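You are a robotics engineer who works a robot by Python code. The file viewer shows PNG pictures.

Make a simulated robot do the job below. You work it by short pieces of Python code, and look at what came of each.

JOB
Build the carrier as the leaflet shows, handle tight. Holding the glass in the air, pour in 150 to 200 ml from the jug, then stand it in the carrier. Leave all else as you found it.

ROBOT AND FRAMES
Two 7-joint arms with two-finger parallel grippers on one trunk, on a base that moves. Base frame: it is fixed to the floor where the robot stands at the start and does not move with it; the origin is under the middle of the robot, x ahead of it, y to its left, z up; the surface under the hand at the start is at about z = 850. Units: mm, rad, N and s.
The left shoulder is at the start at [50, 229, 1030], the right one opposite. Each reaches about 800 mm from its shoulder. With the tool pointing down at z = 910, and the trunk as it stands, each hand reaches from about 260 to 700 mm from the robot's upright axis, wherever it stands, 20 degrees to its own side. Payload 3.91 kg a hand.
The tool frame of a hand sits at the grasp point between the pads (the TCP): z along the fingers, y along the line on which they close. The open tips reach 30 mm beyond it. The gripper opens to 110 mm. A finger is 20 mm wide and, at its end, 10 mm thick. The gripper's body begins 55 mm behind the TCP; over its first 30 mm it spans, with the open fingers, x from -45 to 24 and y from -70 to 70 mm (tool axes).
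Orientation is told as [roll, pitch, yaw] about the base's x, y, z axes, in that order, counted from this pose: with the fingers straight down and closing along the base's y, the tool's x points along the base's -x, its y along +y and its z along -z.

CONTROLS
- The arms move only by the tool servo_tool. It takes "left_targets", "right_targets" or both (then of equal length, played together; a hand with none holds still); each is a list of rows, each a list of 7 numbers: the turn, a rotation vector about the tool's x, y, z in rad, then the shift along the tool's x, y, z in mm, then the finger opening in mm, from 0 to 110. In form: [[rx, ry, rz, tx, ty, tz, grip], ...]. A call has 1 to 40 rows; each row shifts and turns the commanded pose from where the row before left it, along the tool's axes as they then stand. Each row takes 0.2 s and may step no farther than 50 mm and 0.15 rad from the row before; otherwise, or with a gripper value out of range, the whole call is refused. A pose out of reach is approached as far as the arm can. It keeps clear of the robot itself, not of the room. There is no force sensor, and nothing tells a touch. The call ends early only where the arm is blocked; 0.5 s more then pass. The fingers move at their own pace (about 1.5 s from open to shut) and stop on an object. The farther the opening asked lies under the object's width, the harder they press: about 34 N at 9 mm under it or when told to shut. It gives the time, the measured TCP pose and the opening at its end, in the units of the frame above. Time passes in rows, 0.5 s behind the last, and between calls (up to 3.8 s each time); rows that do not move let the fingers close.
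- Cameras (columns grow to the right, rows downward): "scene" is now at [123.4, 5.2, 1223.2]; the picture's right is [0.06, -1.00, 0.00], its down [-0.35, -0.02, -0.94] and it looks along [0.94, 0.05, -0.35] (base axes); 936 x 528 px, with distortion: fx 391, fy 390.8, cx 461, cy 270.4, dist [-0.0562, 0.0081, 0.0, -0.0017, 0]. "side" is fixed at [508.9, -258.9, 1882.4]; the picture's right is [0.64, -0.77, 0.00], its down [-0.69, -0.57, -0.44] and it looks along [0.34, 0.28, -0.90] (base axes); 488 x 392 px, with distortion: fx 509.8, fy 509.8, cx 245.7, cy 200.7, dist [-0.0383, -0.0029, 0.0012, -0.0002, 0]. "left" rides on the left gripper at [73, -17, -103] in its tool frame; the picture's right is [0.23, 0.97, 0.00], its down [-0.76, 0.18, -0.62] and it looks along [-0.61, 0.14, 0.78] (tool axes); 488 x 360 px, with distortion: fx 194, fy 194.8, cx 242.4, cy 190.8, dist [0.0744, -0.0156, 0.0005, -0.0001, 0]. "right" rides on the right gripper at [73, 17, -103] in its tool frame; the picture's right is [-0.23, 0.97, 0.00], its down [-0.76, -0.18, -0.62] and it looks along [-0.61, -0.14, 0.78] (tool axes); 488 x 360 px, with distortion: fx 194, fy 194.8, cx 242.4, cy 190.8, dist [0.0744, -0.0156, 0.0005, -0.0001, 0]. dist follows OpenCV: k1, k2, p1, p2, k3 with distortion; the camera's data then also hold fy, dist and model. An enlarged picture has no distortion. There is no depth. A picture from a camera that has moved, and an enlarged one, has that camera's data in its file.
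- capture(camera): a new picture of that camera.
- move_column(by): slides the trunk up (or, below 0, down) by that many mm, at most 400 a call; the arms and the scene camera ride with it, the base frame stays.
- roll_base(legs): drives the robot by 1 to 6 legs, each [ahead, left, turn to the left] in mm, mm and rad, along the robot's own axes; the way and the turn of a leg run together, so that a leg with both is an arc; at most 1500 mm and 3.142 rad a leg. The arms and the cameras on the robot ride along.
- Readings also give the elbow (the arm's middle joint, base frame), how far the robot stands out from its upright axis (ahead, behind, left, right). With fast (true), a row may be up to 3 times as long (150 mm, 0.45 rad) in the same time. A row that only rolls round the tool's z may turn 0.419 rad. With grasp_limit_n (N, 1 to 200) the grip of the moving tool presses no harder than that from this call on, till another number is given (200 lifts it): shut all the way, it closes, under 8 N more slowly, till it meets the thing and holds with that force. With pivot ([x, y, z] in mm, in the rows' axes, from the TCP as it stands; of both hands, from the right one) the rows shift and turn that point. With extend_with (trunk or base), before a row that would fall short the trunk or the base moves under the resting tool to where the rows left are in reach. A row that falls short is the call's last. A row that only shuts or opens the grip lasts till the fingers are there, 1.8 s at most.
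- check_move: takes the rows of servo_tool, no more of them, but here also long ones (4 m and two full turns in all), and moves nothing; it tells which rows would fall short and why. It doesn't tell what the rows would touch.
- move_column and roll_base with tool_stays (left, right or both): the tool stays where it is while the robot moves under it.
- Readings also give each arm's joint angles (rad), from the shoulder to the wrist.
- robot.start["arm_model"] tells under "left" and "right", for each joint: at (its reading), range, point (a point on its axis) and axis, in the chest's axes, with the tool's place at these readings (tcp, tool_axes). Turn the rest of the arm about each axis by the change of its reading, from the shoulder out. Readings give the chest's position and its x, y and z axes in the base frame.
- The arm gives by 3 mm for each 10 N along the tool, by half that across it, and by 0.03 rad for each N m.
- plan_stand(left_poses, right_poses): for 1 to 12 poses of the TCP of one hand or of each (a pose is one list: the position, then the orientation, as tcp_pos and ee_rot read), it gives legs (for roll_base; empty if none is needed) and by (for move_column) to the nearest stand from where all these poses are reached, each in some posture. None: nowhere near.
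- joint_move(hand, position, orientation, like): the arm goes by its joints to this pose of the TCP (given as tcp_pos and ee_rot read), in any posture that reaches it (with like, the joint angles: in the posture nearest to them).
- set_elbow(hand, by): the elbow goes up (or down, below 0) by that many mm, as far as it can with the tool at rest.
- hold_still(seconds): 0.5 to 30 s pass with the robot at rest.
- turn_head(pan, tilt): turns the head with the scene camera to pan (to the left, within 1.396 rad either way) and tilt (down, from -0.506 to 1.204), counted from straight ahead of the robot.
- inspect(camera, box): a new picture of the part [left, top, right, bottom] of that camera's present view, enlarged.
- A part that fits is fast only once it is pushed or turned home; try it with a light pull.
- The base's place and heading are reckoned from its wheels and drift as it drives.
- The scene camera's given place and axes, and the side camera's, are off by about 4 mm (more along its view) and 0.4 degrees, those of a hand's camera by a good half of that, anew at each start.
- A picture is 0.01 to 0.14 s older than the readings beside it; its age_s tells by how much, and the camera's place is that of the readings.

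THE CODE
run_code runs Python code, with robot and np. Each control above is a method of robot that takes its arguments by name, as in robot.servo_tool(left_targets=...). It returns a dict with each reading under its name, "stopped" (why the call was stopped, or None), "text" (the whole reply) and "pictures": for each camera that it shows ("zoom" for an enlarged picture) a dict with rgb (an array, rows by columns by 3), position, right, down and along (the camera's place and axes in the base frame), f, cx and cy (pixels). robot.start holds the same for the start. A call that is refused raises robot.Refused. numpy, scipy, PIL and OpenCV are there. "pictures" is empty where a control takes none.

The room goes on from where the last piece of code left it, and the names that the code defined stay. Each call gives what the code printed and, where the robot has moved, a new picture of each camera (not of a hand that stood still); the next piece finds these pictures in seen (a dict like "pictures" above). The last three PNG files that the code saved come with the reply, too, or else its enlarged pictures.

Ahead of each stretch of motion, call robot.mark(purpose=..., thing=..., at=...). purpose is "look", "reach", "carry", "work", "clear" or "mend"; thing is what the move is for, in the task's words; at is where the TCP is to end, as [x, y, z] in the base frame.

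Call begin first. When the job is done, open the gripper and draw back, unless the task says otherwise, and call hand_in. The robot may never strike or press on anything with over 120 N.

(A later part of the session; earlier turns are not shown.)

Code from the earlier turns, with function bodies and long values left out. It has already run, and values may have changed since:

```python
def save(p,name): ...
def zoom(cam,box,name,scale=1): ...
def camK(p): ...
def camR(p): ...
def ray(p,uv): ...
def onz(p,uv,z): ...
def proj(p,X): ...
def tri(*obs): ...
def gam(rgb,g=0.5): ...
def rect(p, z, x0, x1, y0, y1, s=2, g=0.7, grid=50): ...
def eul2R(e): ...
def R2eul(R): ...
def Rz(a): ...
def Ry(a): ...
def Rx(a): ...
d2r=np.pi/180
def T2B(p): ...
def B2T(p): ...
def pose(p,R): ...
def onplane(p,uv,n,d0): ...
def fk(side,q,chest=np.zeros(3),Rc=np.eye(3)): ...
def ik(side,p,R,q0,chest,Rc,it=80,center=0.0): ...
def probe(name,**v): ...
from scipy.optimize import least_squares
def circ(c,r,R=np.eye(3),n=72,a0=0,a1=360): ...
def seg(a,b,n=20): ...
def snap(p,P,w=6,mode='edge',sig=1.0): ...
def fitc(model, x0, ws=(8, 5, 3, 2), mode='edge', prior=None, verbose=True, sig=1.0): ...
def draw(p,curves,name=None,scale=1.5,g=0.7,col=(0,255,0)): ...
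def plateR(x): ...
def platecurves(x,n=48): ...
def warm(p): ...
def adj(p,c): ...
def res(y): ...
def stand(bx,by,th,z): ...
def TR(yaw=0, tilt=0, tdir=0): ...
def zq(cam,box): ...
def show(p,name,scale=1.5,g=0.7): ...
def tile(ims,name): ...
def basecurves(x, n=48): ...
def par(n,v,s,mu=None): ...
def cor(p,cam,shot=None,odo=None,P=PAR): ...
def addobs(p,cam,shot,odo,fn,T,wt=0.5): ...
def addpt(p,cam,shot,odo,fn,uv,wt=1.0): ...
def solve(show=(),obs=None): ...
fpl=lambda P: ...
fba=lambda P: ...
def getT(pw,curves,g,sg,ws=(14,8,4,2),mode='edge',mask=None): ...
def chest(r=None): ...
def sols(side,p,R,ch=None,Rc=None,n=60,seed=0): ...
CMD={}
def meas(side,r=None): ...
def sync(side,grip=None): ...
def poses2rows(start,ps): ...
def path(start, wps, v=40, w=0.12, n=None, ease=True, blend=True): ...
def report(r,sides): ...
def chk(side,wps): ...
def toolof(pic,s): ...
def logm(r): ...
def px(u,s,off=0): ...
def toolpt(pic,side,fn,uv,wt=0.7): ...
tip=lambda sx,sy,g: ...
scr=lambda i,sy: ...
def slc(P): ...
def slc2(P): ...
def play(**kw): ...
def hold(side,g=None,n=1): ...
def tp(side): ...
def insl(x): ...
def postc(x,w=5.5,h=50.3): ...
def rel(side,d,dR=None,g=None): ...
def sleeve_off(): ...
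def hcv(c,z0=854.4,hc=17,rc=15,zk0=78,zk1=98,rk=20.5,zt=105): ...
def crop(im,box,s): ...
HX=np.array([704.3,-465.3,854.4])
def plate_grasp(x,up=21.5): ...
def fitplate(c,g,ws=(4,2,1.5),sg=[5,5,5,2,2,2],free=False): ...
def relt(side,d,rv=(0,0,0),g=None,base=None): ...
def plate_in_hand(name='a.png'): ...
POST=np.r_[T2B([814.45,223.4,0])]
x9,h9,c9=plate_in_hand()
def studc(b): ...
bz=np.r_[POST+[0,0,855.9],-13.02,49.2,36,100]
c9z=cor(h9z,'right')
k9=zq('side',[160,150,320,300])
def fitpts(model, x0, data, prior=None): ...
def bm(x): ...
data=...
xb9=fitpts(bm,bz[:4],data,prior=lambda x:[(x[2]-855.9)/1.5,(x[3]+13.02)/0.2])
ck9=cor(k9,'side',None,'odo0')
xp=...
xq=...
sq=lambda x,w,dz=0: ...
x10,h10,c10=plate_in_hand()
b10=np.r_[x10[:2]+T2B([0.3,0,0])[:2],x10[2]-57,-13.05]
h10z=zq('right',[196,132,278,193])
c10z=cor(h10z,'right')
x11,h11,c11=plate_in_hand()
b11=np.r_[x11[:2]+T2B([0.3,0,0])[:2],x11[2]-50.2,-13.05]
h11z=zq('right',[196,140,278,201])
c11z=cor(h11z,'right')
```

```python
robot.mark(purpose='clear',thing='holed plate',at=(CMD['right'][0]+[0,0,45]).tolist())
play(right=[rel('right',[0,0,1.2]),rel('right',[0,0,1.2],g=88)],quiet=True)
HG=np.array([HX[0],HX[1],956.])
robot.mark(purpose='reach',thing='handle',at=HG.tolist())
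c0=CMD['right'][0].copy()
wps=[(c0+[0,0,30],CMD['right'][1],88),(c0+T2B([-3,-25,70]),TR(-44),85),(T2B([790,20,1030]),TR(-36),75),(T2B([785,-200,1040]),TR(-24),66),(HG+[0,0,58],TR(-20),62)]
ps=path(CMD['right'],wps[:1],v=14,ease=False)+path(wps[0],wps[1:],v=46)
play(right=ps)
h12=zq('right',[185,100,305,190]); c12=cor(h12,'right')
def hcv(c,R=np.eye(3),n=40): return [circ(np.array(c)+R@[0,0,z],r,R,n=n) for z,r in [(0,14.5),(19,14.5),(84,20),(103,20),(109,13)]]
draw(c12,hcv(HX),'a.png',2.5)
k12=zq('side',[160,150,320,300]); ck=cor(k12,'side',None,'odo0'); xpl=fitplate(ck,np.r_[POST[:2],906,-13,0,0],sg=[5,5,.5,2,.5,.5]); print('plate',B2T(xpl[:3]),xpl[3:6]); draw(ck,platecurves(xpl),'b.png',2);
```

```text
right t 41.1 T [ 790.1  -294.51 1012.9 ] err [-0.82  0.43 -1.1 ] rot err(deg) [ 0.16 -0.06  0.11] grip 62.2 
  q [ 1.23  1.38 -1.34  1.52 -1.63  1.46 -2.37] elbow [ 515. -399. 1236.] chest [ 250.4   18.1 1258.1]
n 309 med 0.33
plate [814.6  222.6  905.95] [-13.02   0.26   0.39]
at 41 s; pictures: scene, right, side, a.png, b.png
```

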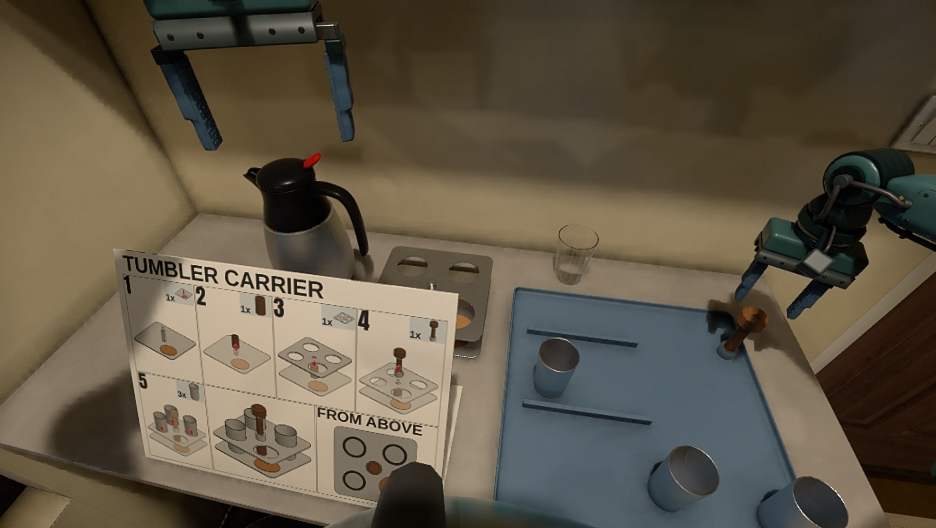

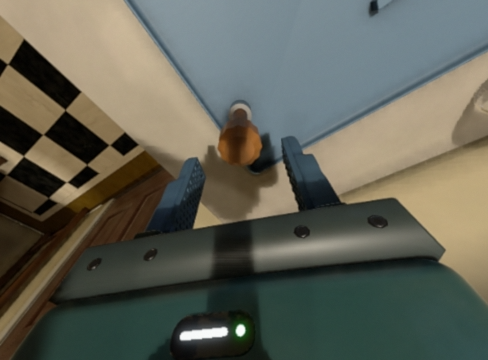

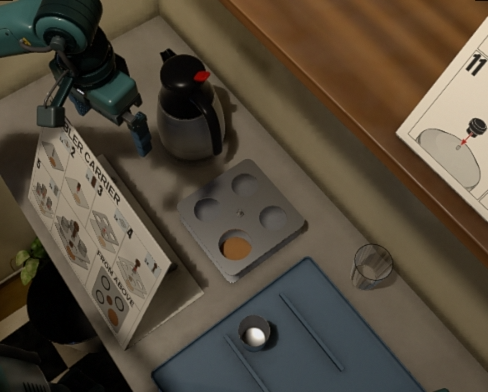

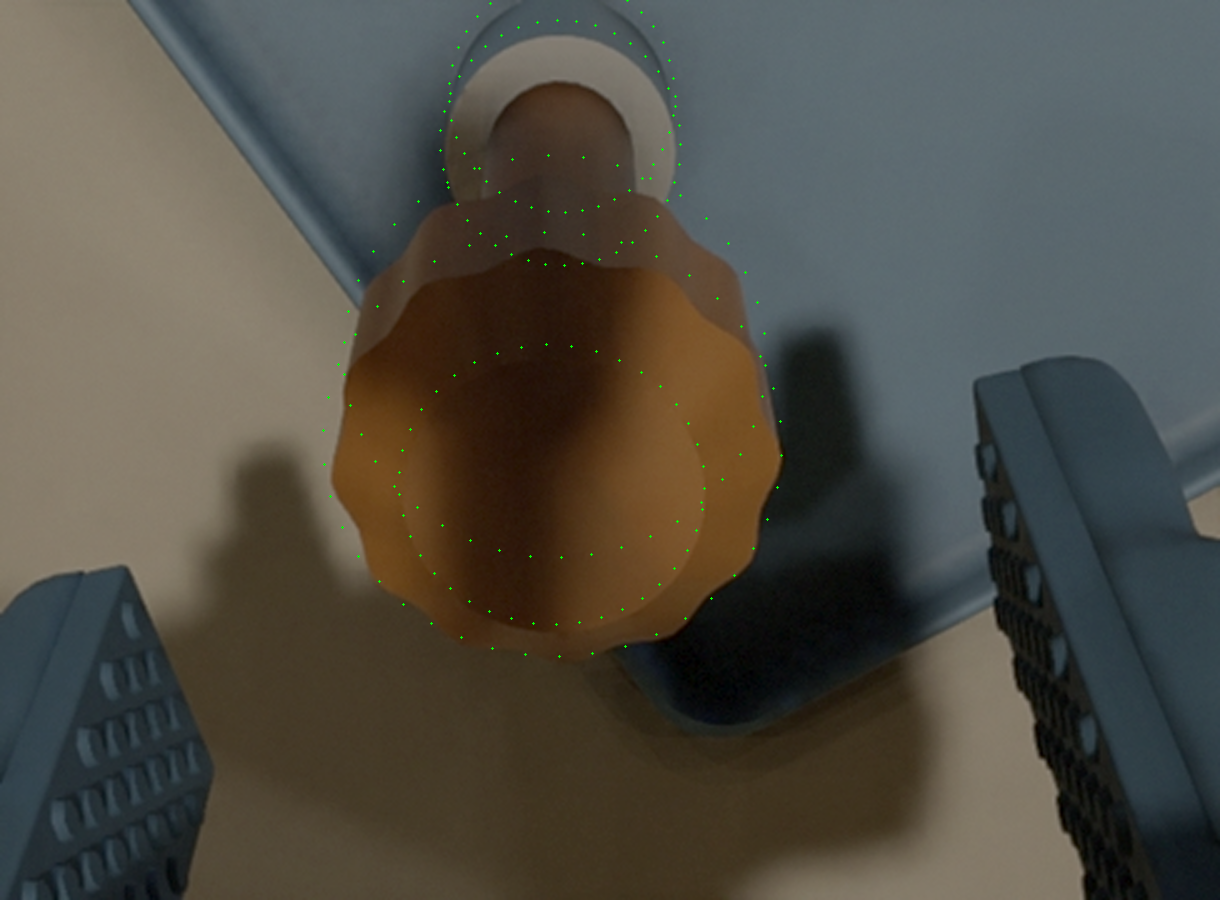

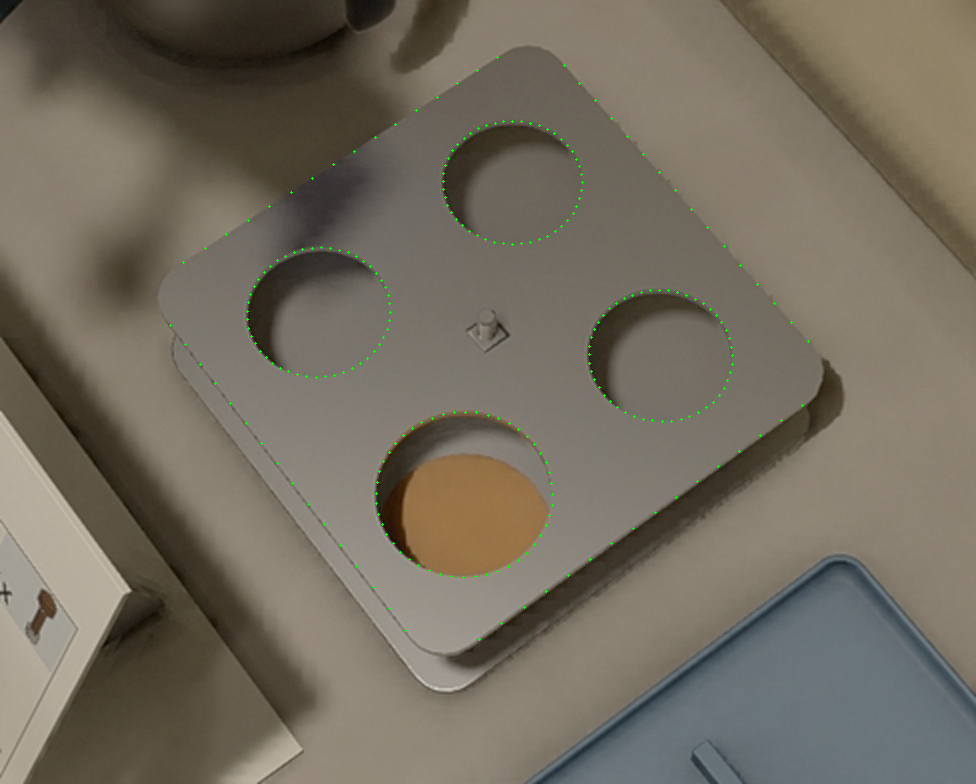

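```python
h12=zq('right',[180,88,300,178]); c12=cor(h12,'right')
k12=zq('scene',[670,285,820,370]); ck12=cor(k12,'scene')
def hm(c,d,R=np.eye(3),n=90):
    rc,zc,rs,rt,zt=d
    return [circ(np.array(c)+R@[0,0,z],r,R,n=n) for z,r in [(0,rc),(zc,rc),(zc,rs),(zt,rt)]]
HD=np.array([14,19,9,13,109.])
tile([draw(c12,[],scale=2,g=0.5),draw(ck12,[],scale=2,g=0.5)[:,500:1500]],'a.png')
```

```text
at 41 s; pictures: a.png
```

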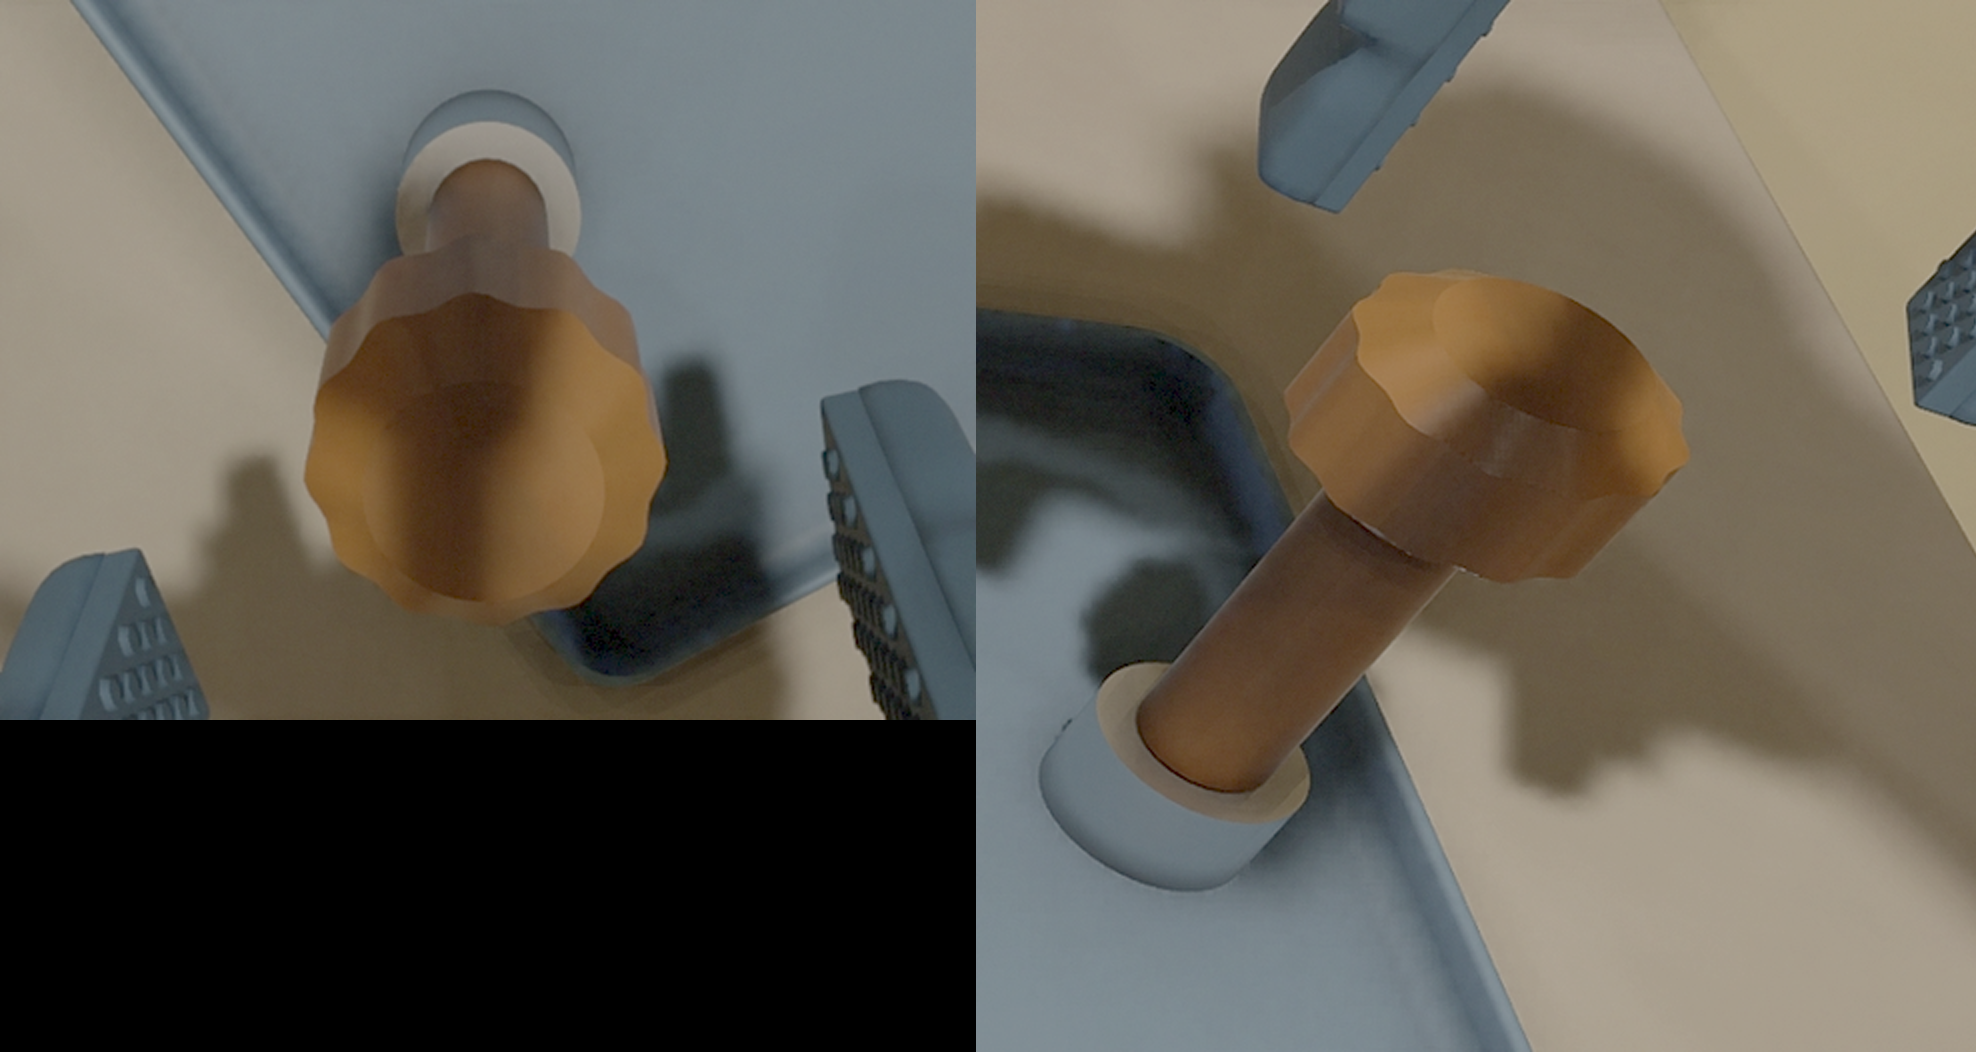

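```python
o=976-500
A=lambda U:px(U,2); Bq=lambda U:px(U,2,o)
def model(x): 
    C=hm([x[0],x[1],854.4],x[2:7]); return C+[cc+np.r_[x[7:10]] for cc in C]
data=[(c12,0,A([(412,137),(440,104),(488,89),(535,102),(562,132)])),(c12,1,A([(397,205),(415,158),(450,129),(490,121),(535,134),(568,168),(581,215)])),(c12,2,A([(437,188),(460,166),(490,159),(518,167),(540,190)])),(c12,3,A([(361,488),(385,555),(430,590),(485,600),(545,583),(590,543),(605,490),(585,430)])),
 (ck12,4,Bq([(1040,775),(1062,828),(1120,873),(1185,891),(1228,880)])),(ck12,5,Bq([(1140,662),(1108,674),(1097,708),(1125,765),(1185,808),(1245,823),(1295,808),(1310,778)])),(ck12,6,Bq([(1137,718),(1155,756),(1195,784),(1235,793),(1262,784)])),(ck12,7,Bq([(1433,312),(1455,283),(1490,278),(1560,293),(1625,337),(1655,390),(1640,424),(1595,431),(1530,412),(1460,365)]))]
x=fitpts(model,np.r_[HX[:2],HD,0,0,0],data,prior=lambda x:x[7:10]/1.5); print(x)
HD=x[2:7].copy(); HX=np.r_[x[:2],854.4]
p,R=toolof(h12,'right'); print('axis at knob in tool',R.T@(HX+[0,0,101.6]-p),'tool tilt',R.T@[0,0,-1]/d2r)
tile([draw(c12,model(x)[:4],scale=2,g=0.5),draw(ck12,model(x)[4:],scale=2,g=0.5)[:,500:1500]],'a.png')
print('ridges',[np.round(np.degrees(np.arctan2(*(R.T@(onz(c12,A(u),957)-HX))[[1,0]])),1) for u in [(305,478),(665,460),(480,293),(560,307),(495,626)]])
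```

```text
rms 0.54
[ 705.41 -466.3    13.97   17.86    8.77   12.96  107.74   -0.35   -0.96    0.47]
axis at knob in tool [-2.75 -2.12 56.68] tool tilt [-0.21 -0.12 57.3 ]
ridges [np.float64(-77.1), np.float64(97.7), np.float64(13.4), np.float64(36.8), np.float64(-170.8)]
at 41 s; pictures: a.png
```

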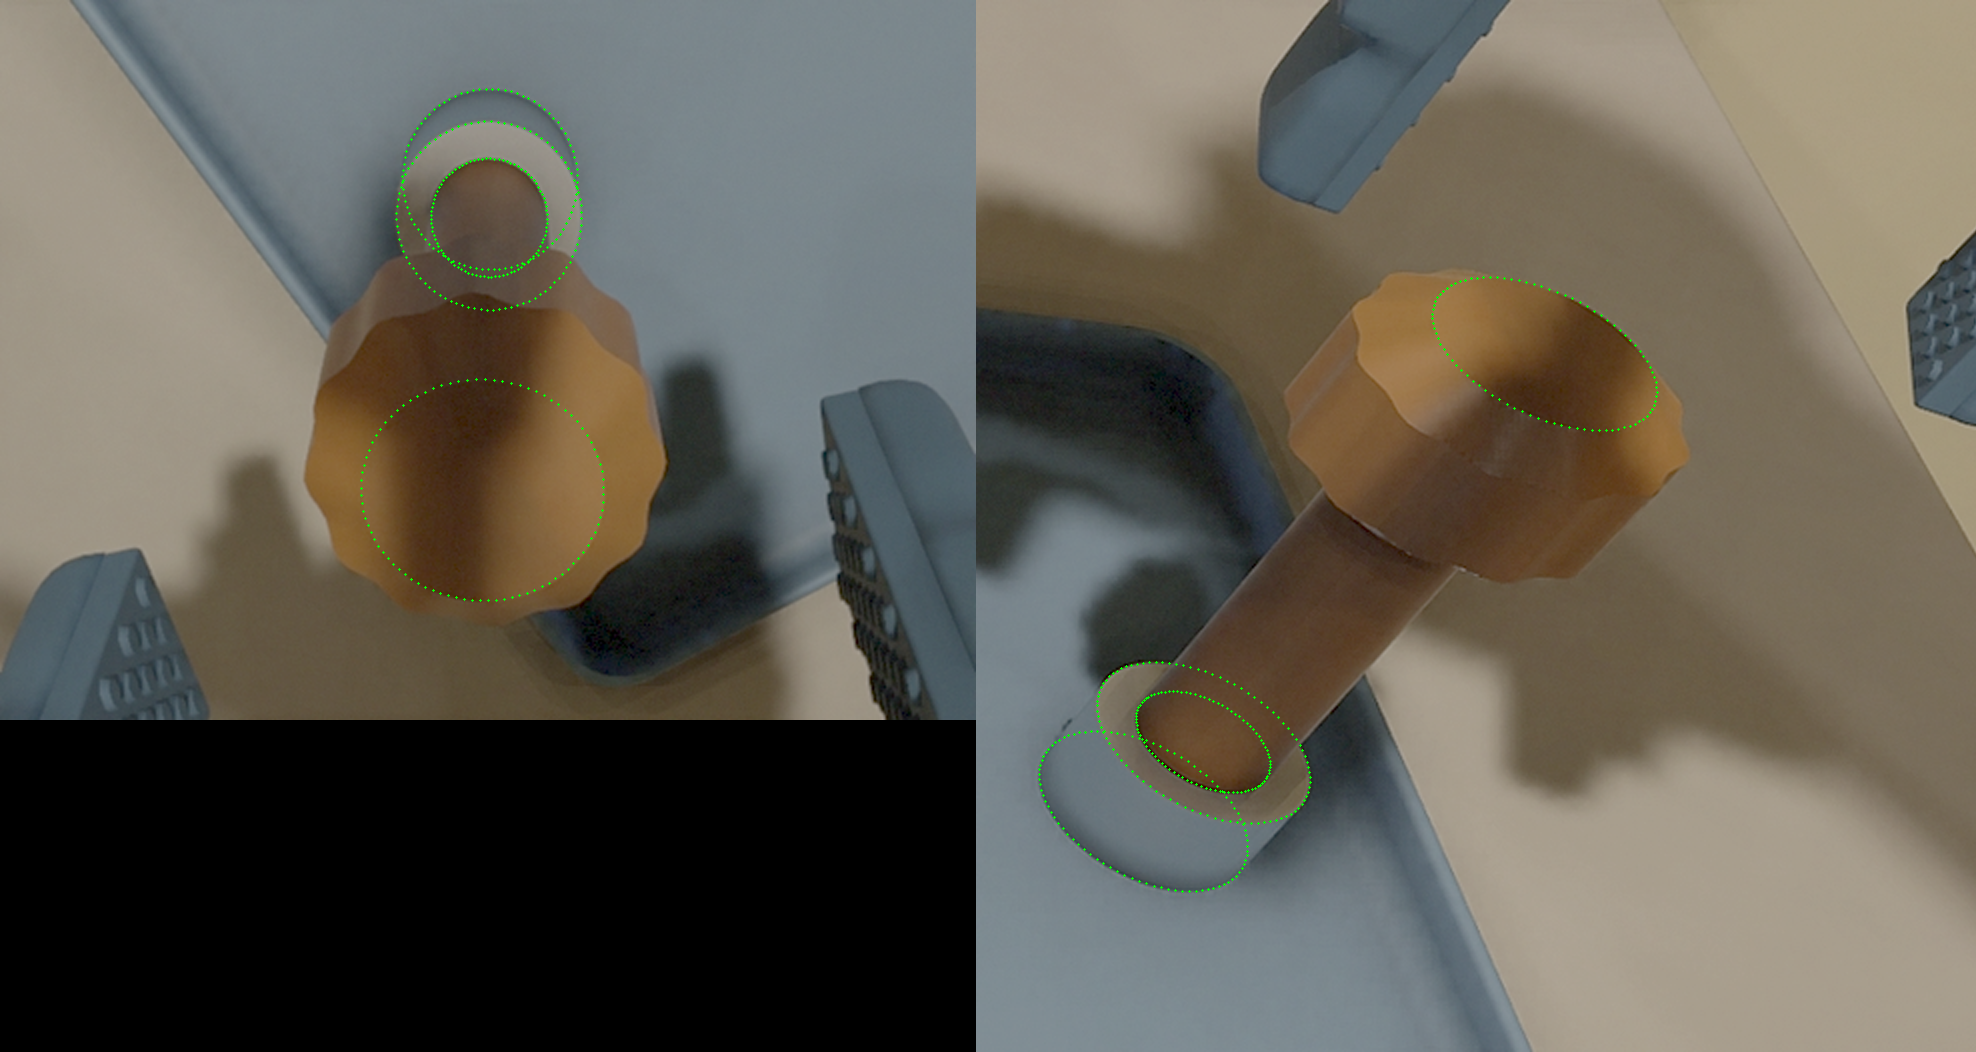

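```python
def handle_fit(g,sg=(5,5,1.5,1,1),name='a.png',box=[185,105,305,205]):
    # g: bottom centre xyz, tilt x,y (deg)
    h=zq('right',box); c=cor(h,'right'); p,R=toolof(h,'right'); g=np.array(g,float)
    az=np.degrees(np.arctan2(*(c['position']-g[:3])[[1,0]]))
    def model(x):
        Rh=Rx(x[3]*d2r)@Ry(x[4]*d2r); o=x[:3]; rc,zc,rs,rt,zt=HD
        return [(c,circ(o,rc,Rh,24,az-70,az+70)),(c,circ(o+Rh@[0,0,zc],rc,Rh,30,az-85,az+85)),(c,circ(o+Rh@[0,0,zc],rs,Rh,16,az-60,az+60)),(c,circ(o+Rh@[0,0,zt],rt,Rh,72))]
    x=fitc(model,g,ws=(7,4,2),prior=lambda x:(x-g)/np.array(sg))
    Rh=Rx(x[3]*d2r)@Ry(x[4]*d2r)
    print('bottom',B2T(x[:3]),'tilt',x[3:],'in tool: bottom',R.T@(x[:3]-p),'top',R.T@(x[:3]+Rh@[0,0,HD[4]]-p))
    draw(c,[m[1] for m in model(x)],name,2,0.5); return x,p,R
t=relt('right',[-2.6,-2.0,56.5],[0,0,-5],52)
play(right=path(CMD['right'],[relt('right',[-2.6,-2.0,22],[0,0,-5],58),t],v=18))
xh,p,R=handle_fit(np.r_[HX,0,0],sg=(5,5,1,.15,.15))
```

```text
right t 42.5 T [ 791.4  -297.91  957.1 ] err [-1.28 -0.2  -0.4 ] rot err(deg) [ 0.16  0.14 -0.19] grip 51.8 
  q [ 1.13  1.34 -1.38  1.45 -1.64  1.32 -2.48] elbow [ 520. -392. 1224.] chest [ 250.5   18.1 1258.2]
n 139 med 0.14
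bottom [ 791.71 -297.53  854.99] tilt [-0.1   0.15] in tool: bottom [ -0.31   0.75 102.93] top [-0.1   1.21 -4.81]
at 43 s; pictures: scene, right, side, a.png
```

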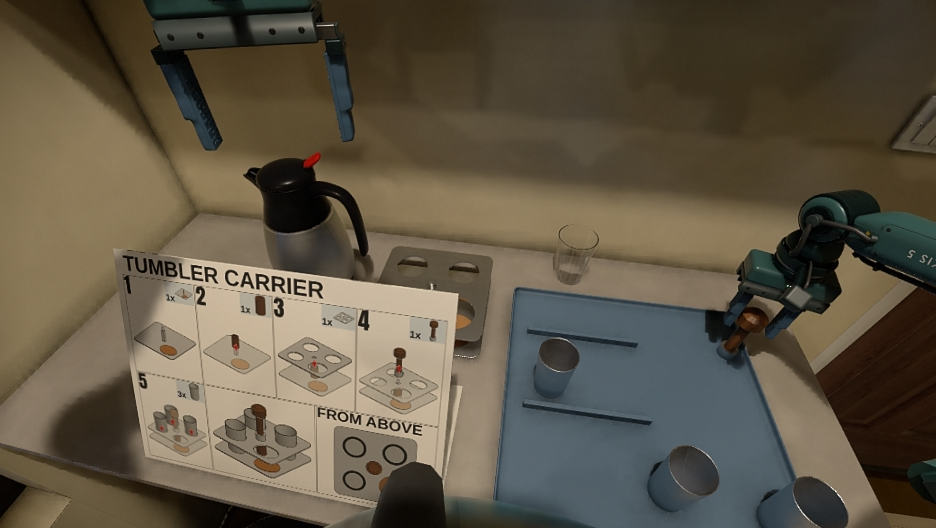

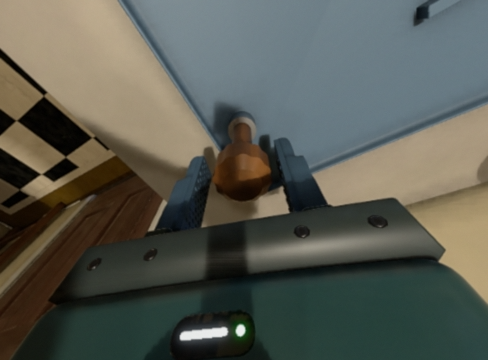

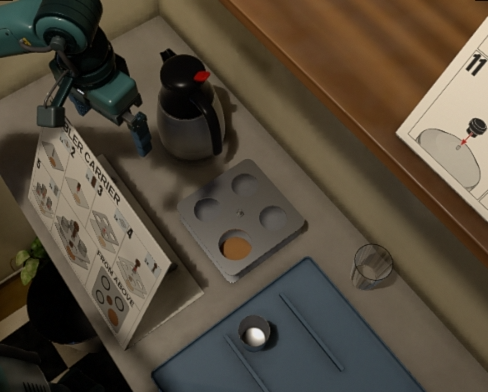

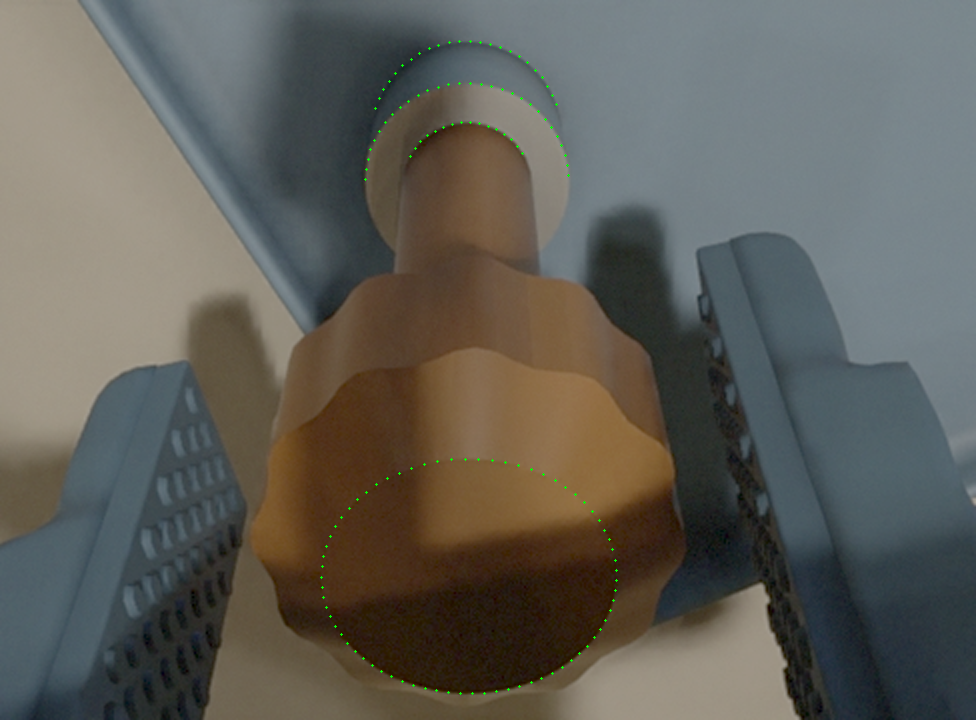

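```python
play(right=[relt('right',[0,0.8,0]),relt('right',[0,0.8,0],g=0)],grasp_limit_n=20)
robot.mark(purpose='carry',thing='handle',at=(POST+[0,0,1022]).tolist())
c0=CMD['right'][0].copy(); R1=CMD['right'][1].copy()
tg=POST+T2B([-0.6,0,1038])
wps=[(c0+[0,0,35],R1,0),(T2B([792,-250,1035]),TR(-12),0),(T2B([792,-20,1058]),TR(10),0),(T2B([808,170,1058]),TR(31),0),(tg,TR(36),0)]
play(right=path(CMD['right'],wps,v=42))
p,R=tp('right'); xh,p,R=handle_fit(np.r_[p+R@[-0.2,0,102.9],0,0])
h13=zq('right',[70,0,410,200]); c13=cor(h13,'right'); x13=fitplate(c13,np.r_[POST[:2],906,-13,0,0],ws=(6,3,2)); print('plate',B2T(x13[:3]),x13[3:6],'handle-plate',B2T(xh[:3]-x13[:3]))
draw(c13,platecurves(x13),'b.png',2.5)
k13=zq('scene',[352,215,508,303]); draw(cor(k13,'scene'),hm(xh[:3],HD)+[circ(x13[:3]+[0,0,14.3],3)],'c.png',1.5);
```

```text
right t 43.6 T [ 793.45 -297.02  956.5 ] err [ 0.57 -0.09 -1.  ] rot err(deg) [ 0.16  0.14 -0.19] grip 39.1 
  q [ 1.13  1.34 -1.38  1.46 -1.64  1.32 -2.47] elbow [ 519. -393. 1222.] chest [ 250.5   18.1 1258.1]
right t 47.3 T [ 812.81  223.26 1038.3 ] err [-1.04 -0.14  0.3 ] rot err(deg) [-0.05 -0.03 -0.02] grip 39.1 
  q [ 1.45 -0.01 -1.42  0.75 -1.77  1.58 -2.74] elbow [ 640.  -23. 1229.] chest [ 251.4   18.2 1262.5]
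n 142 med 0.19
bottom [815.57 225.24 935.66] tilt [-0.32 -0.15] in tool: bottom [ -0.64  -0.45 102.7 ] top [-0.55  0.16 -5.04]
n 255 med 0.43
plate [815.97 223.82 904.85] [-13.23   0.41  -0.27] handle-plate [-0.41  1.42 30.81]
at 47 s; pictures: scene, right, side, a.png, b.png, c.png
```

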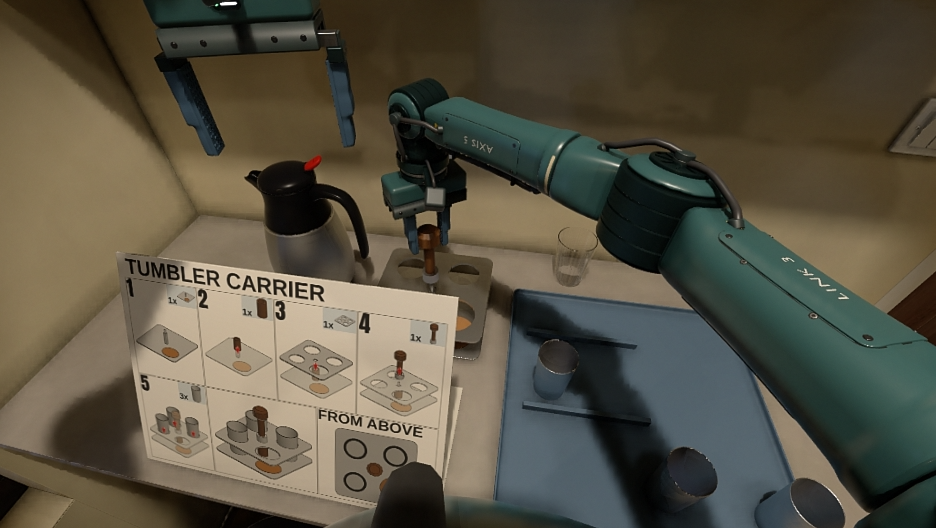

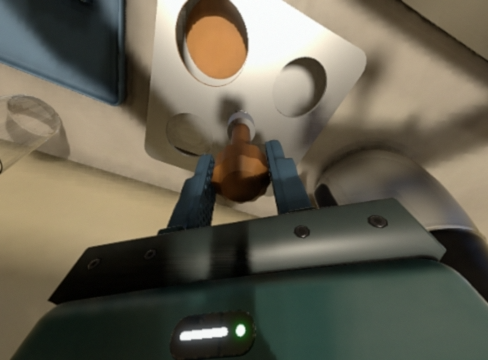

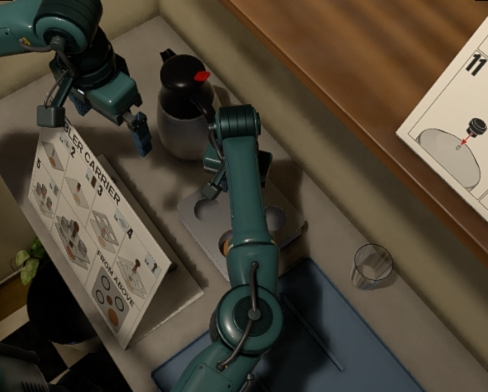

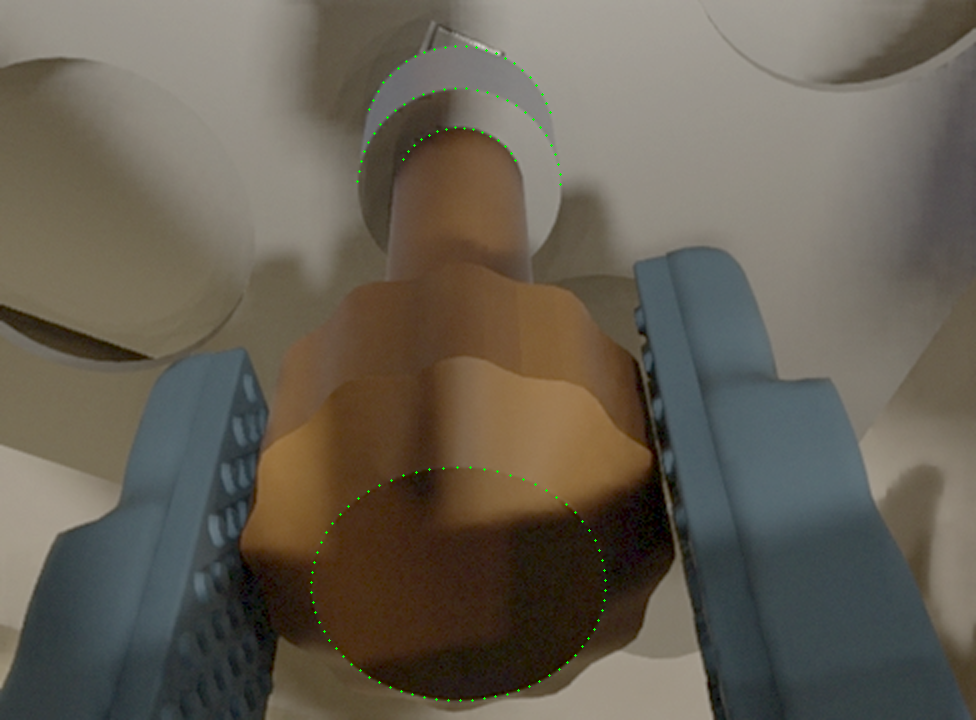

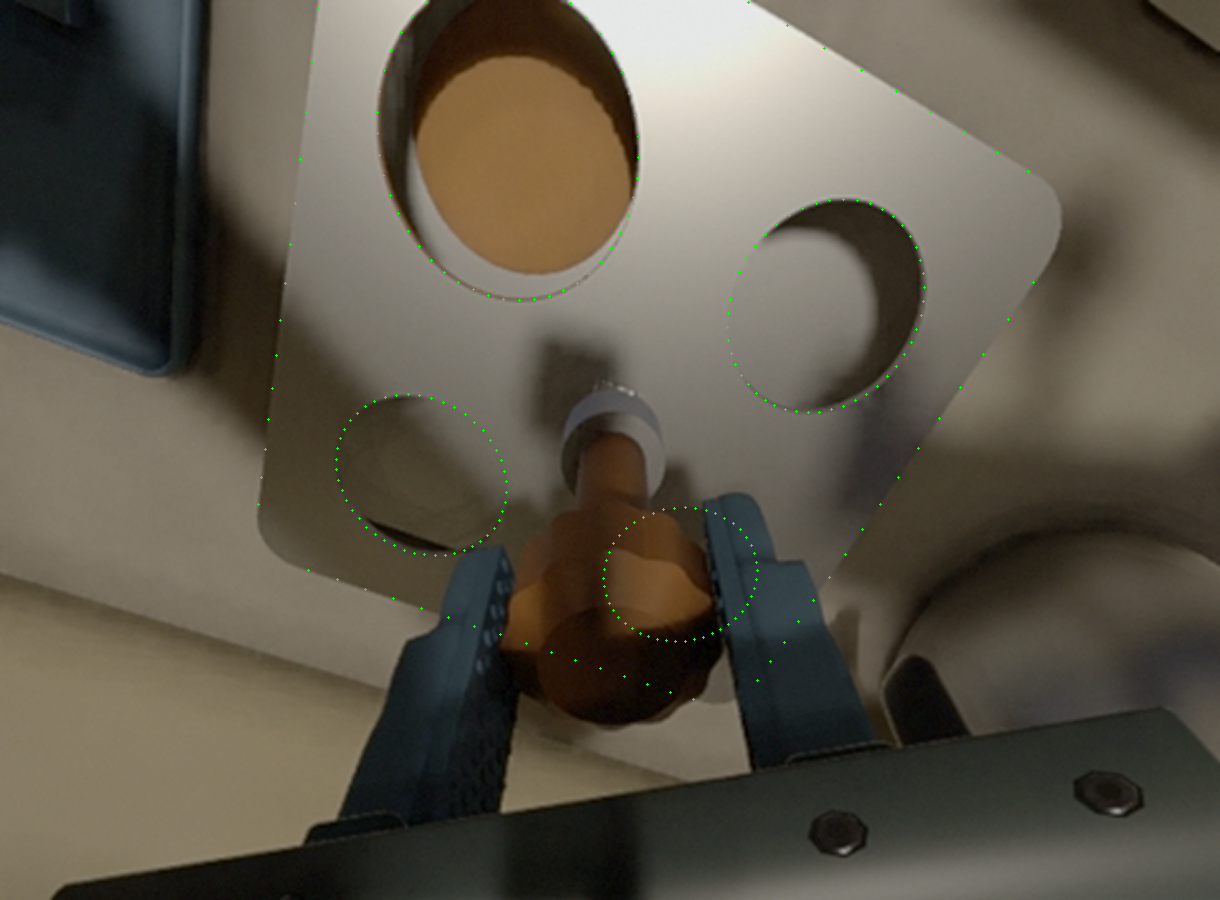

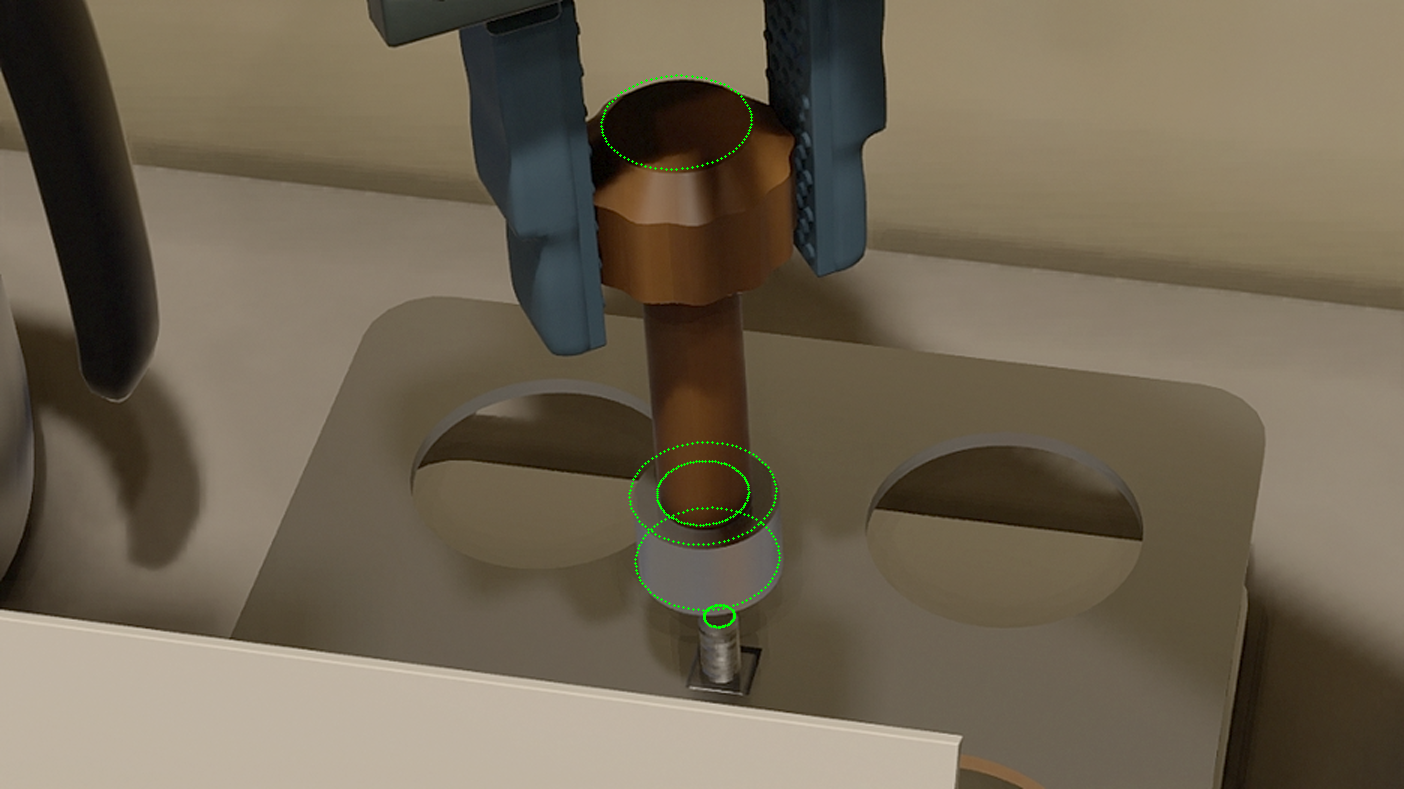

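```python
def state(name='b.png',gz=None):
    p,R=tp('right'); xh,p,R=handle_fit(np.r_[p+R@[-0.6,-0.3,102.7],0,0])
    h=zq('right',[50,0,430,200]); c=cor(h,'right')
    g=np.r_[xh[:2],906+(p[2]-CMD['right'][0][2])*0,XPL[3],0,0]
    x=fitplate(c,g,ws=(8,4,2),sg=[5,5,5,3,.5,.5]); print('plate',B2T(x[:3]),x[3:6],'handle-plate',B2T(xh[:3]-x[:3]))
    draw(c,platecurves(x),name,2); return xh,x
XPL=x13
play(right=path(CMD['right'],[rel('right',[0.3,-1.1,-8]),rel('right',[0.3,-1.1,-21])],v=5))
xh,XPL=state()
k14=zq('scene',[352,225,508,313]); draw(cor(k14,'scene'),[],'c.png',1.5);
```

```text
right t 48.8 T [ 813.6   222.52 1017.  ] err [-0.55  0.22  0.  ] rot err(deg) [ 0.29 -0.   -0.08] grip 39.1 
  q [ 1.41 -0.01 -1.43  0.73 -1.77  1.54 -2.75] elbow [ 641.  -24. 1219.] chest [ 251.2   18.4 1262.6]
n 137 med 0.21
bottom [813.4  222.57 914.47] tilt [-0.04  0.4 ] in tool: bottom [  0.23  -0.21 102.6 ] top [-0.59  0.2  -5.13]
n 248 med 0.45
plate [813.66 222.41 906.15] [-13.2    0.07  -0.05] handle-plate [-0.26  0.16  8.32]
at 49 s; pictures: scene, right, side, a.png, b.png, c.png
```

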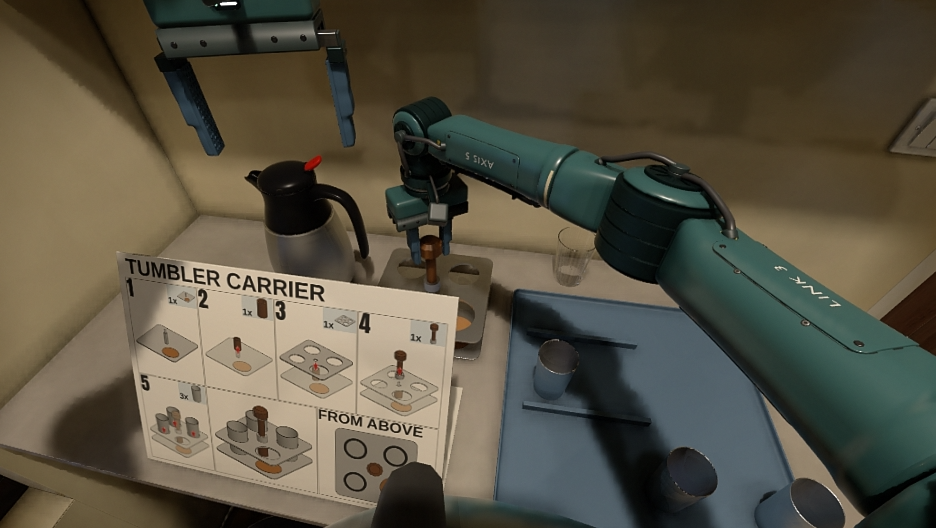

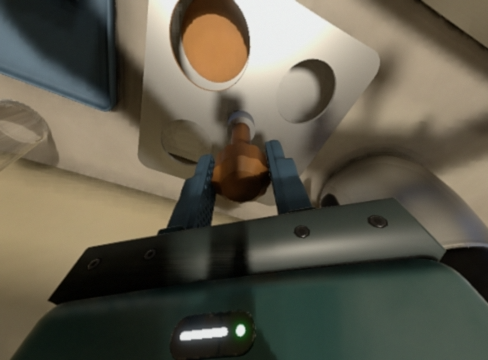

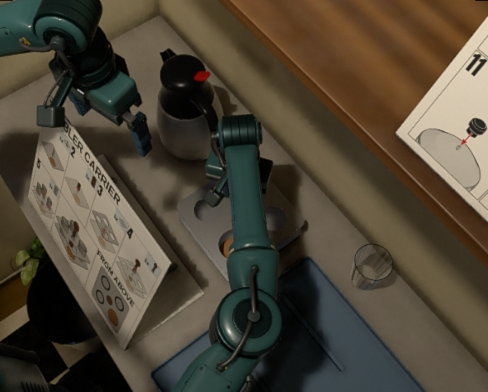

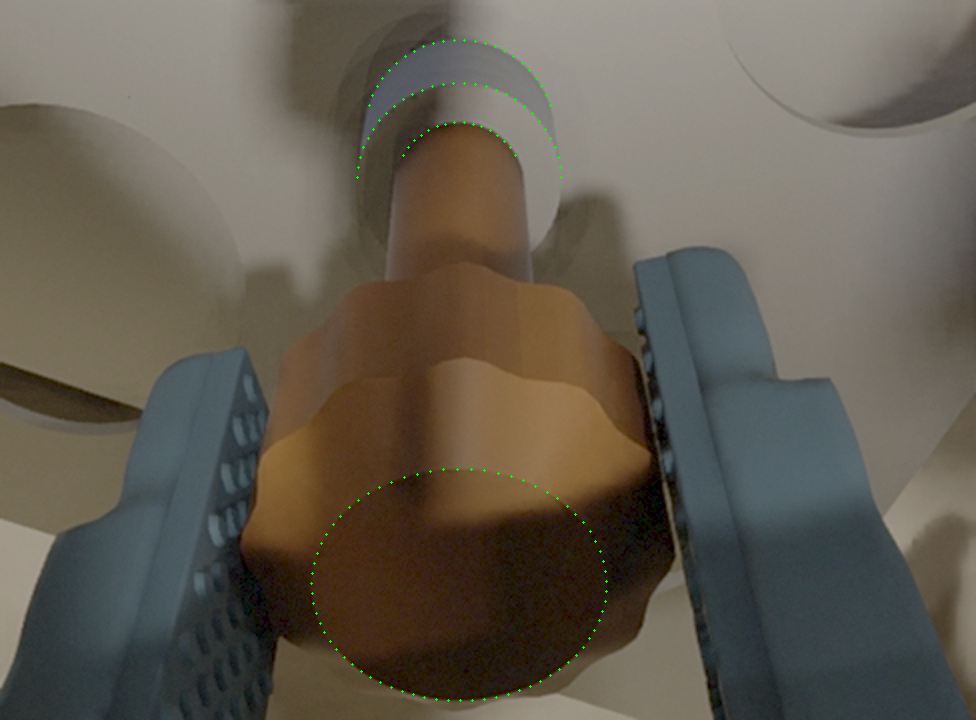

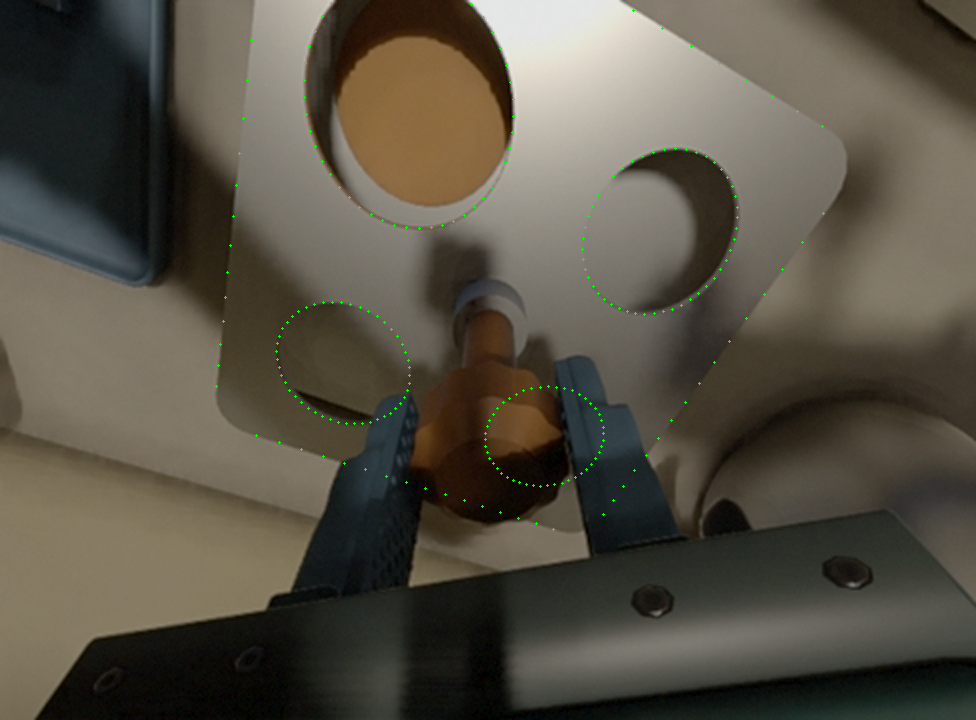

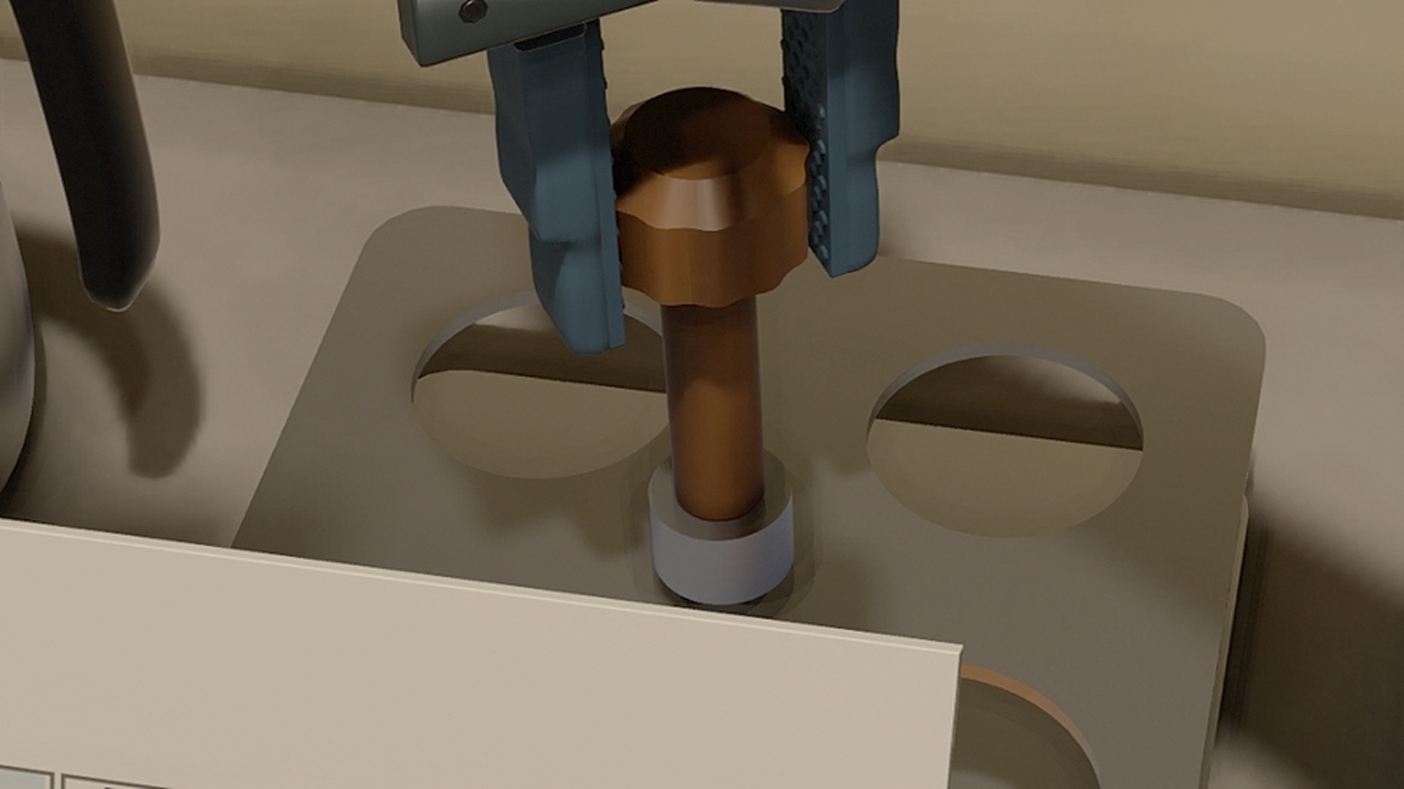

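```python
play(right=path(CMD['right'],[rel('right',[0.2,0,-5])],v=2.5))
xh,XPL=state()
k15=zq('scene',[352,225,508,313]); draw(cor(k15,'scene'),[],'c.png',1.5);
```

```text
right t 49.9 T [ 813.81  223.8  1012.4 ] err [-0.54  1.5   0.4 ] rot err(deg) [ 0.11  0.15 -0.02] grip 39.1 
  q [ 1.41 -0.01 -1.44  0.72 -1.78  1.54 -2.75] elbow [ 641.  -20. 1216.] chest [ 250.1   18.5 1263.9]
n 139 med 0.23
bottom [814.66 223.22 910.08] tilt [ 0.03 -0.01] in tool: bottom [ -0.47  -0.15 102.72] top [-0.52  0.2  -5.02]
n 223 med 0.33
plate [815.18 222.39 905.69] [-13.27   0.25  -0.2 ] handle-plate [-0.51  0.84  4.39]
at 50 s; pictures: scene, right, side, a.png, b.png, c.png
```

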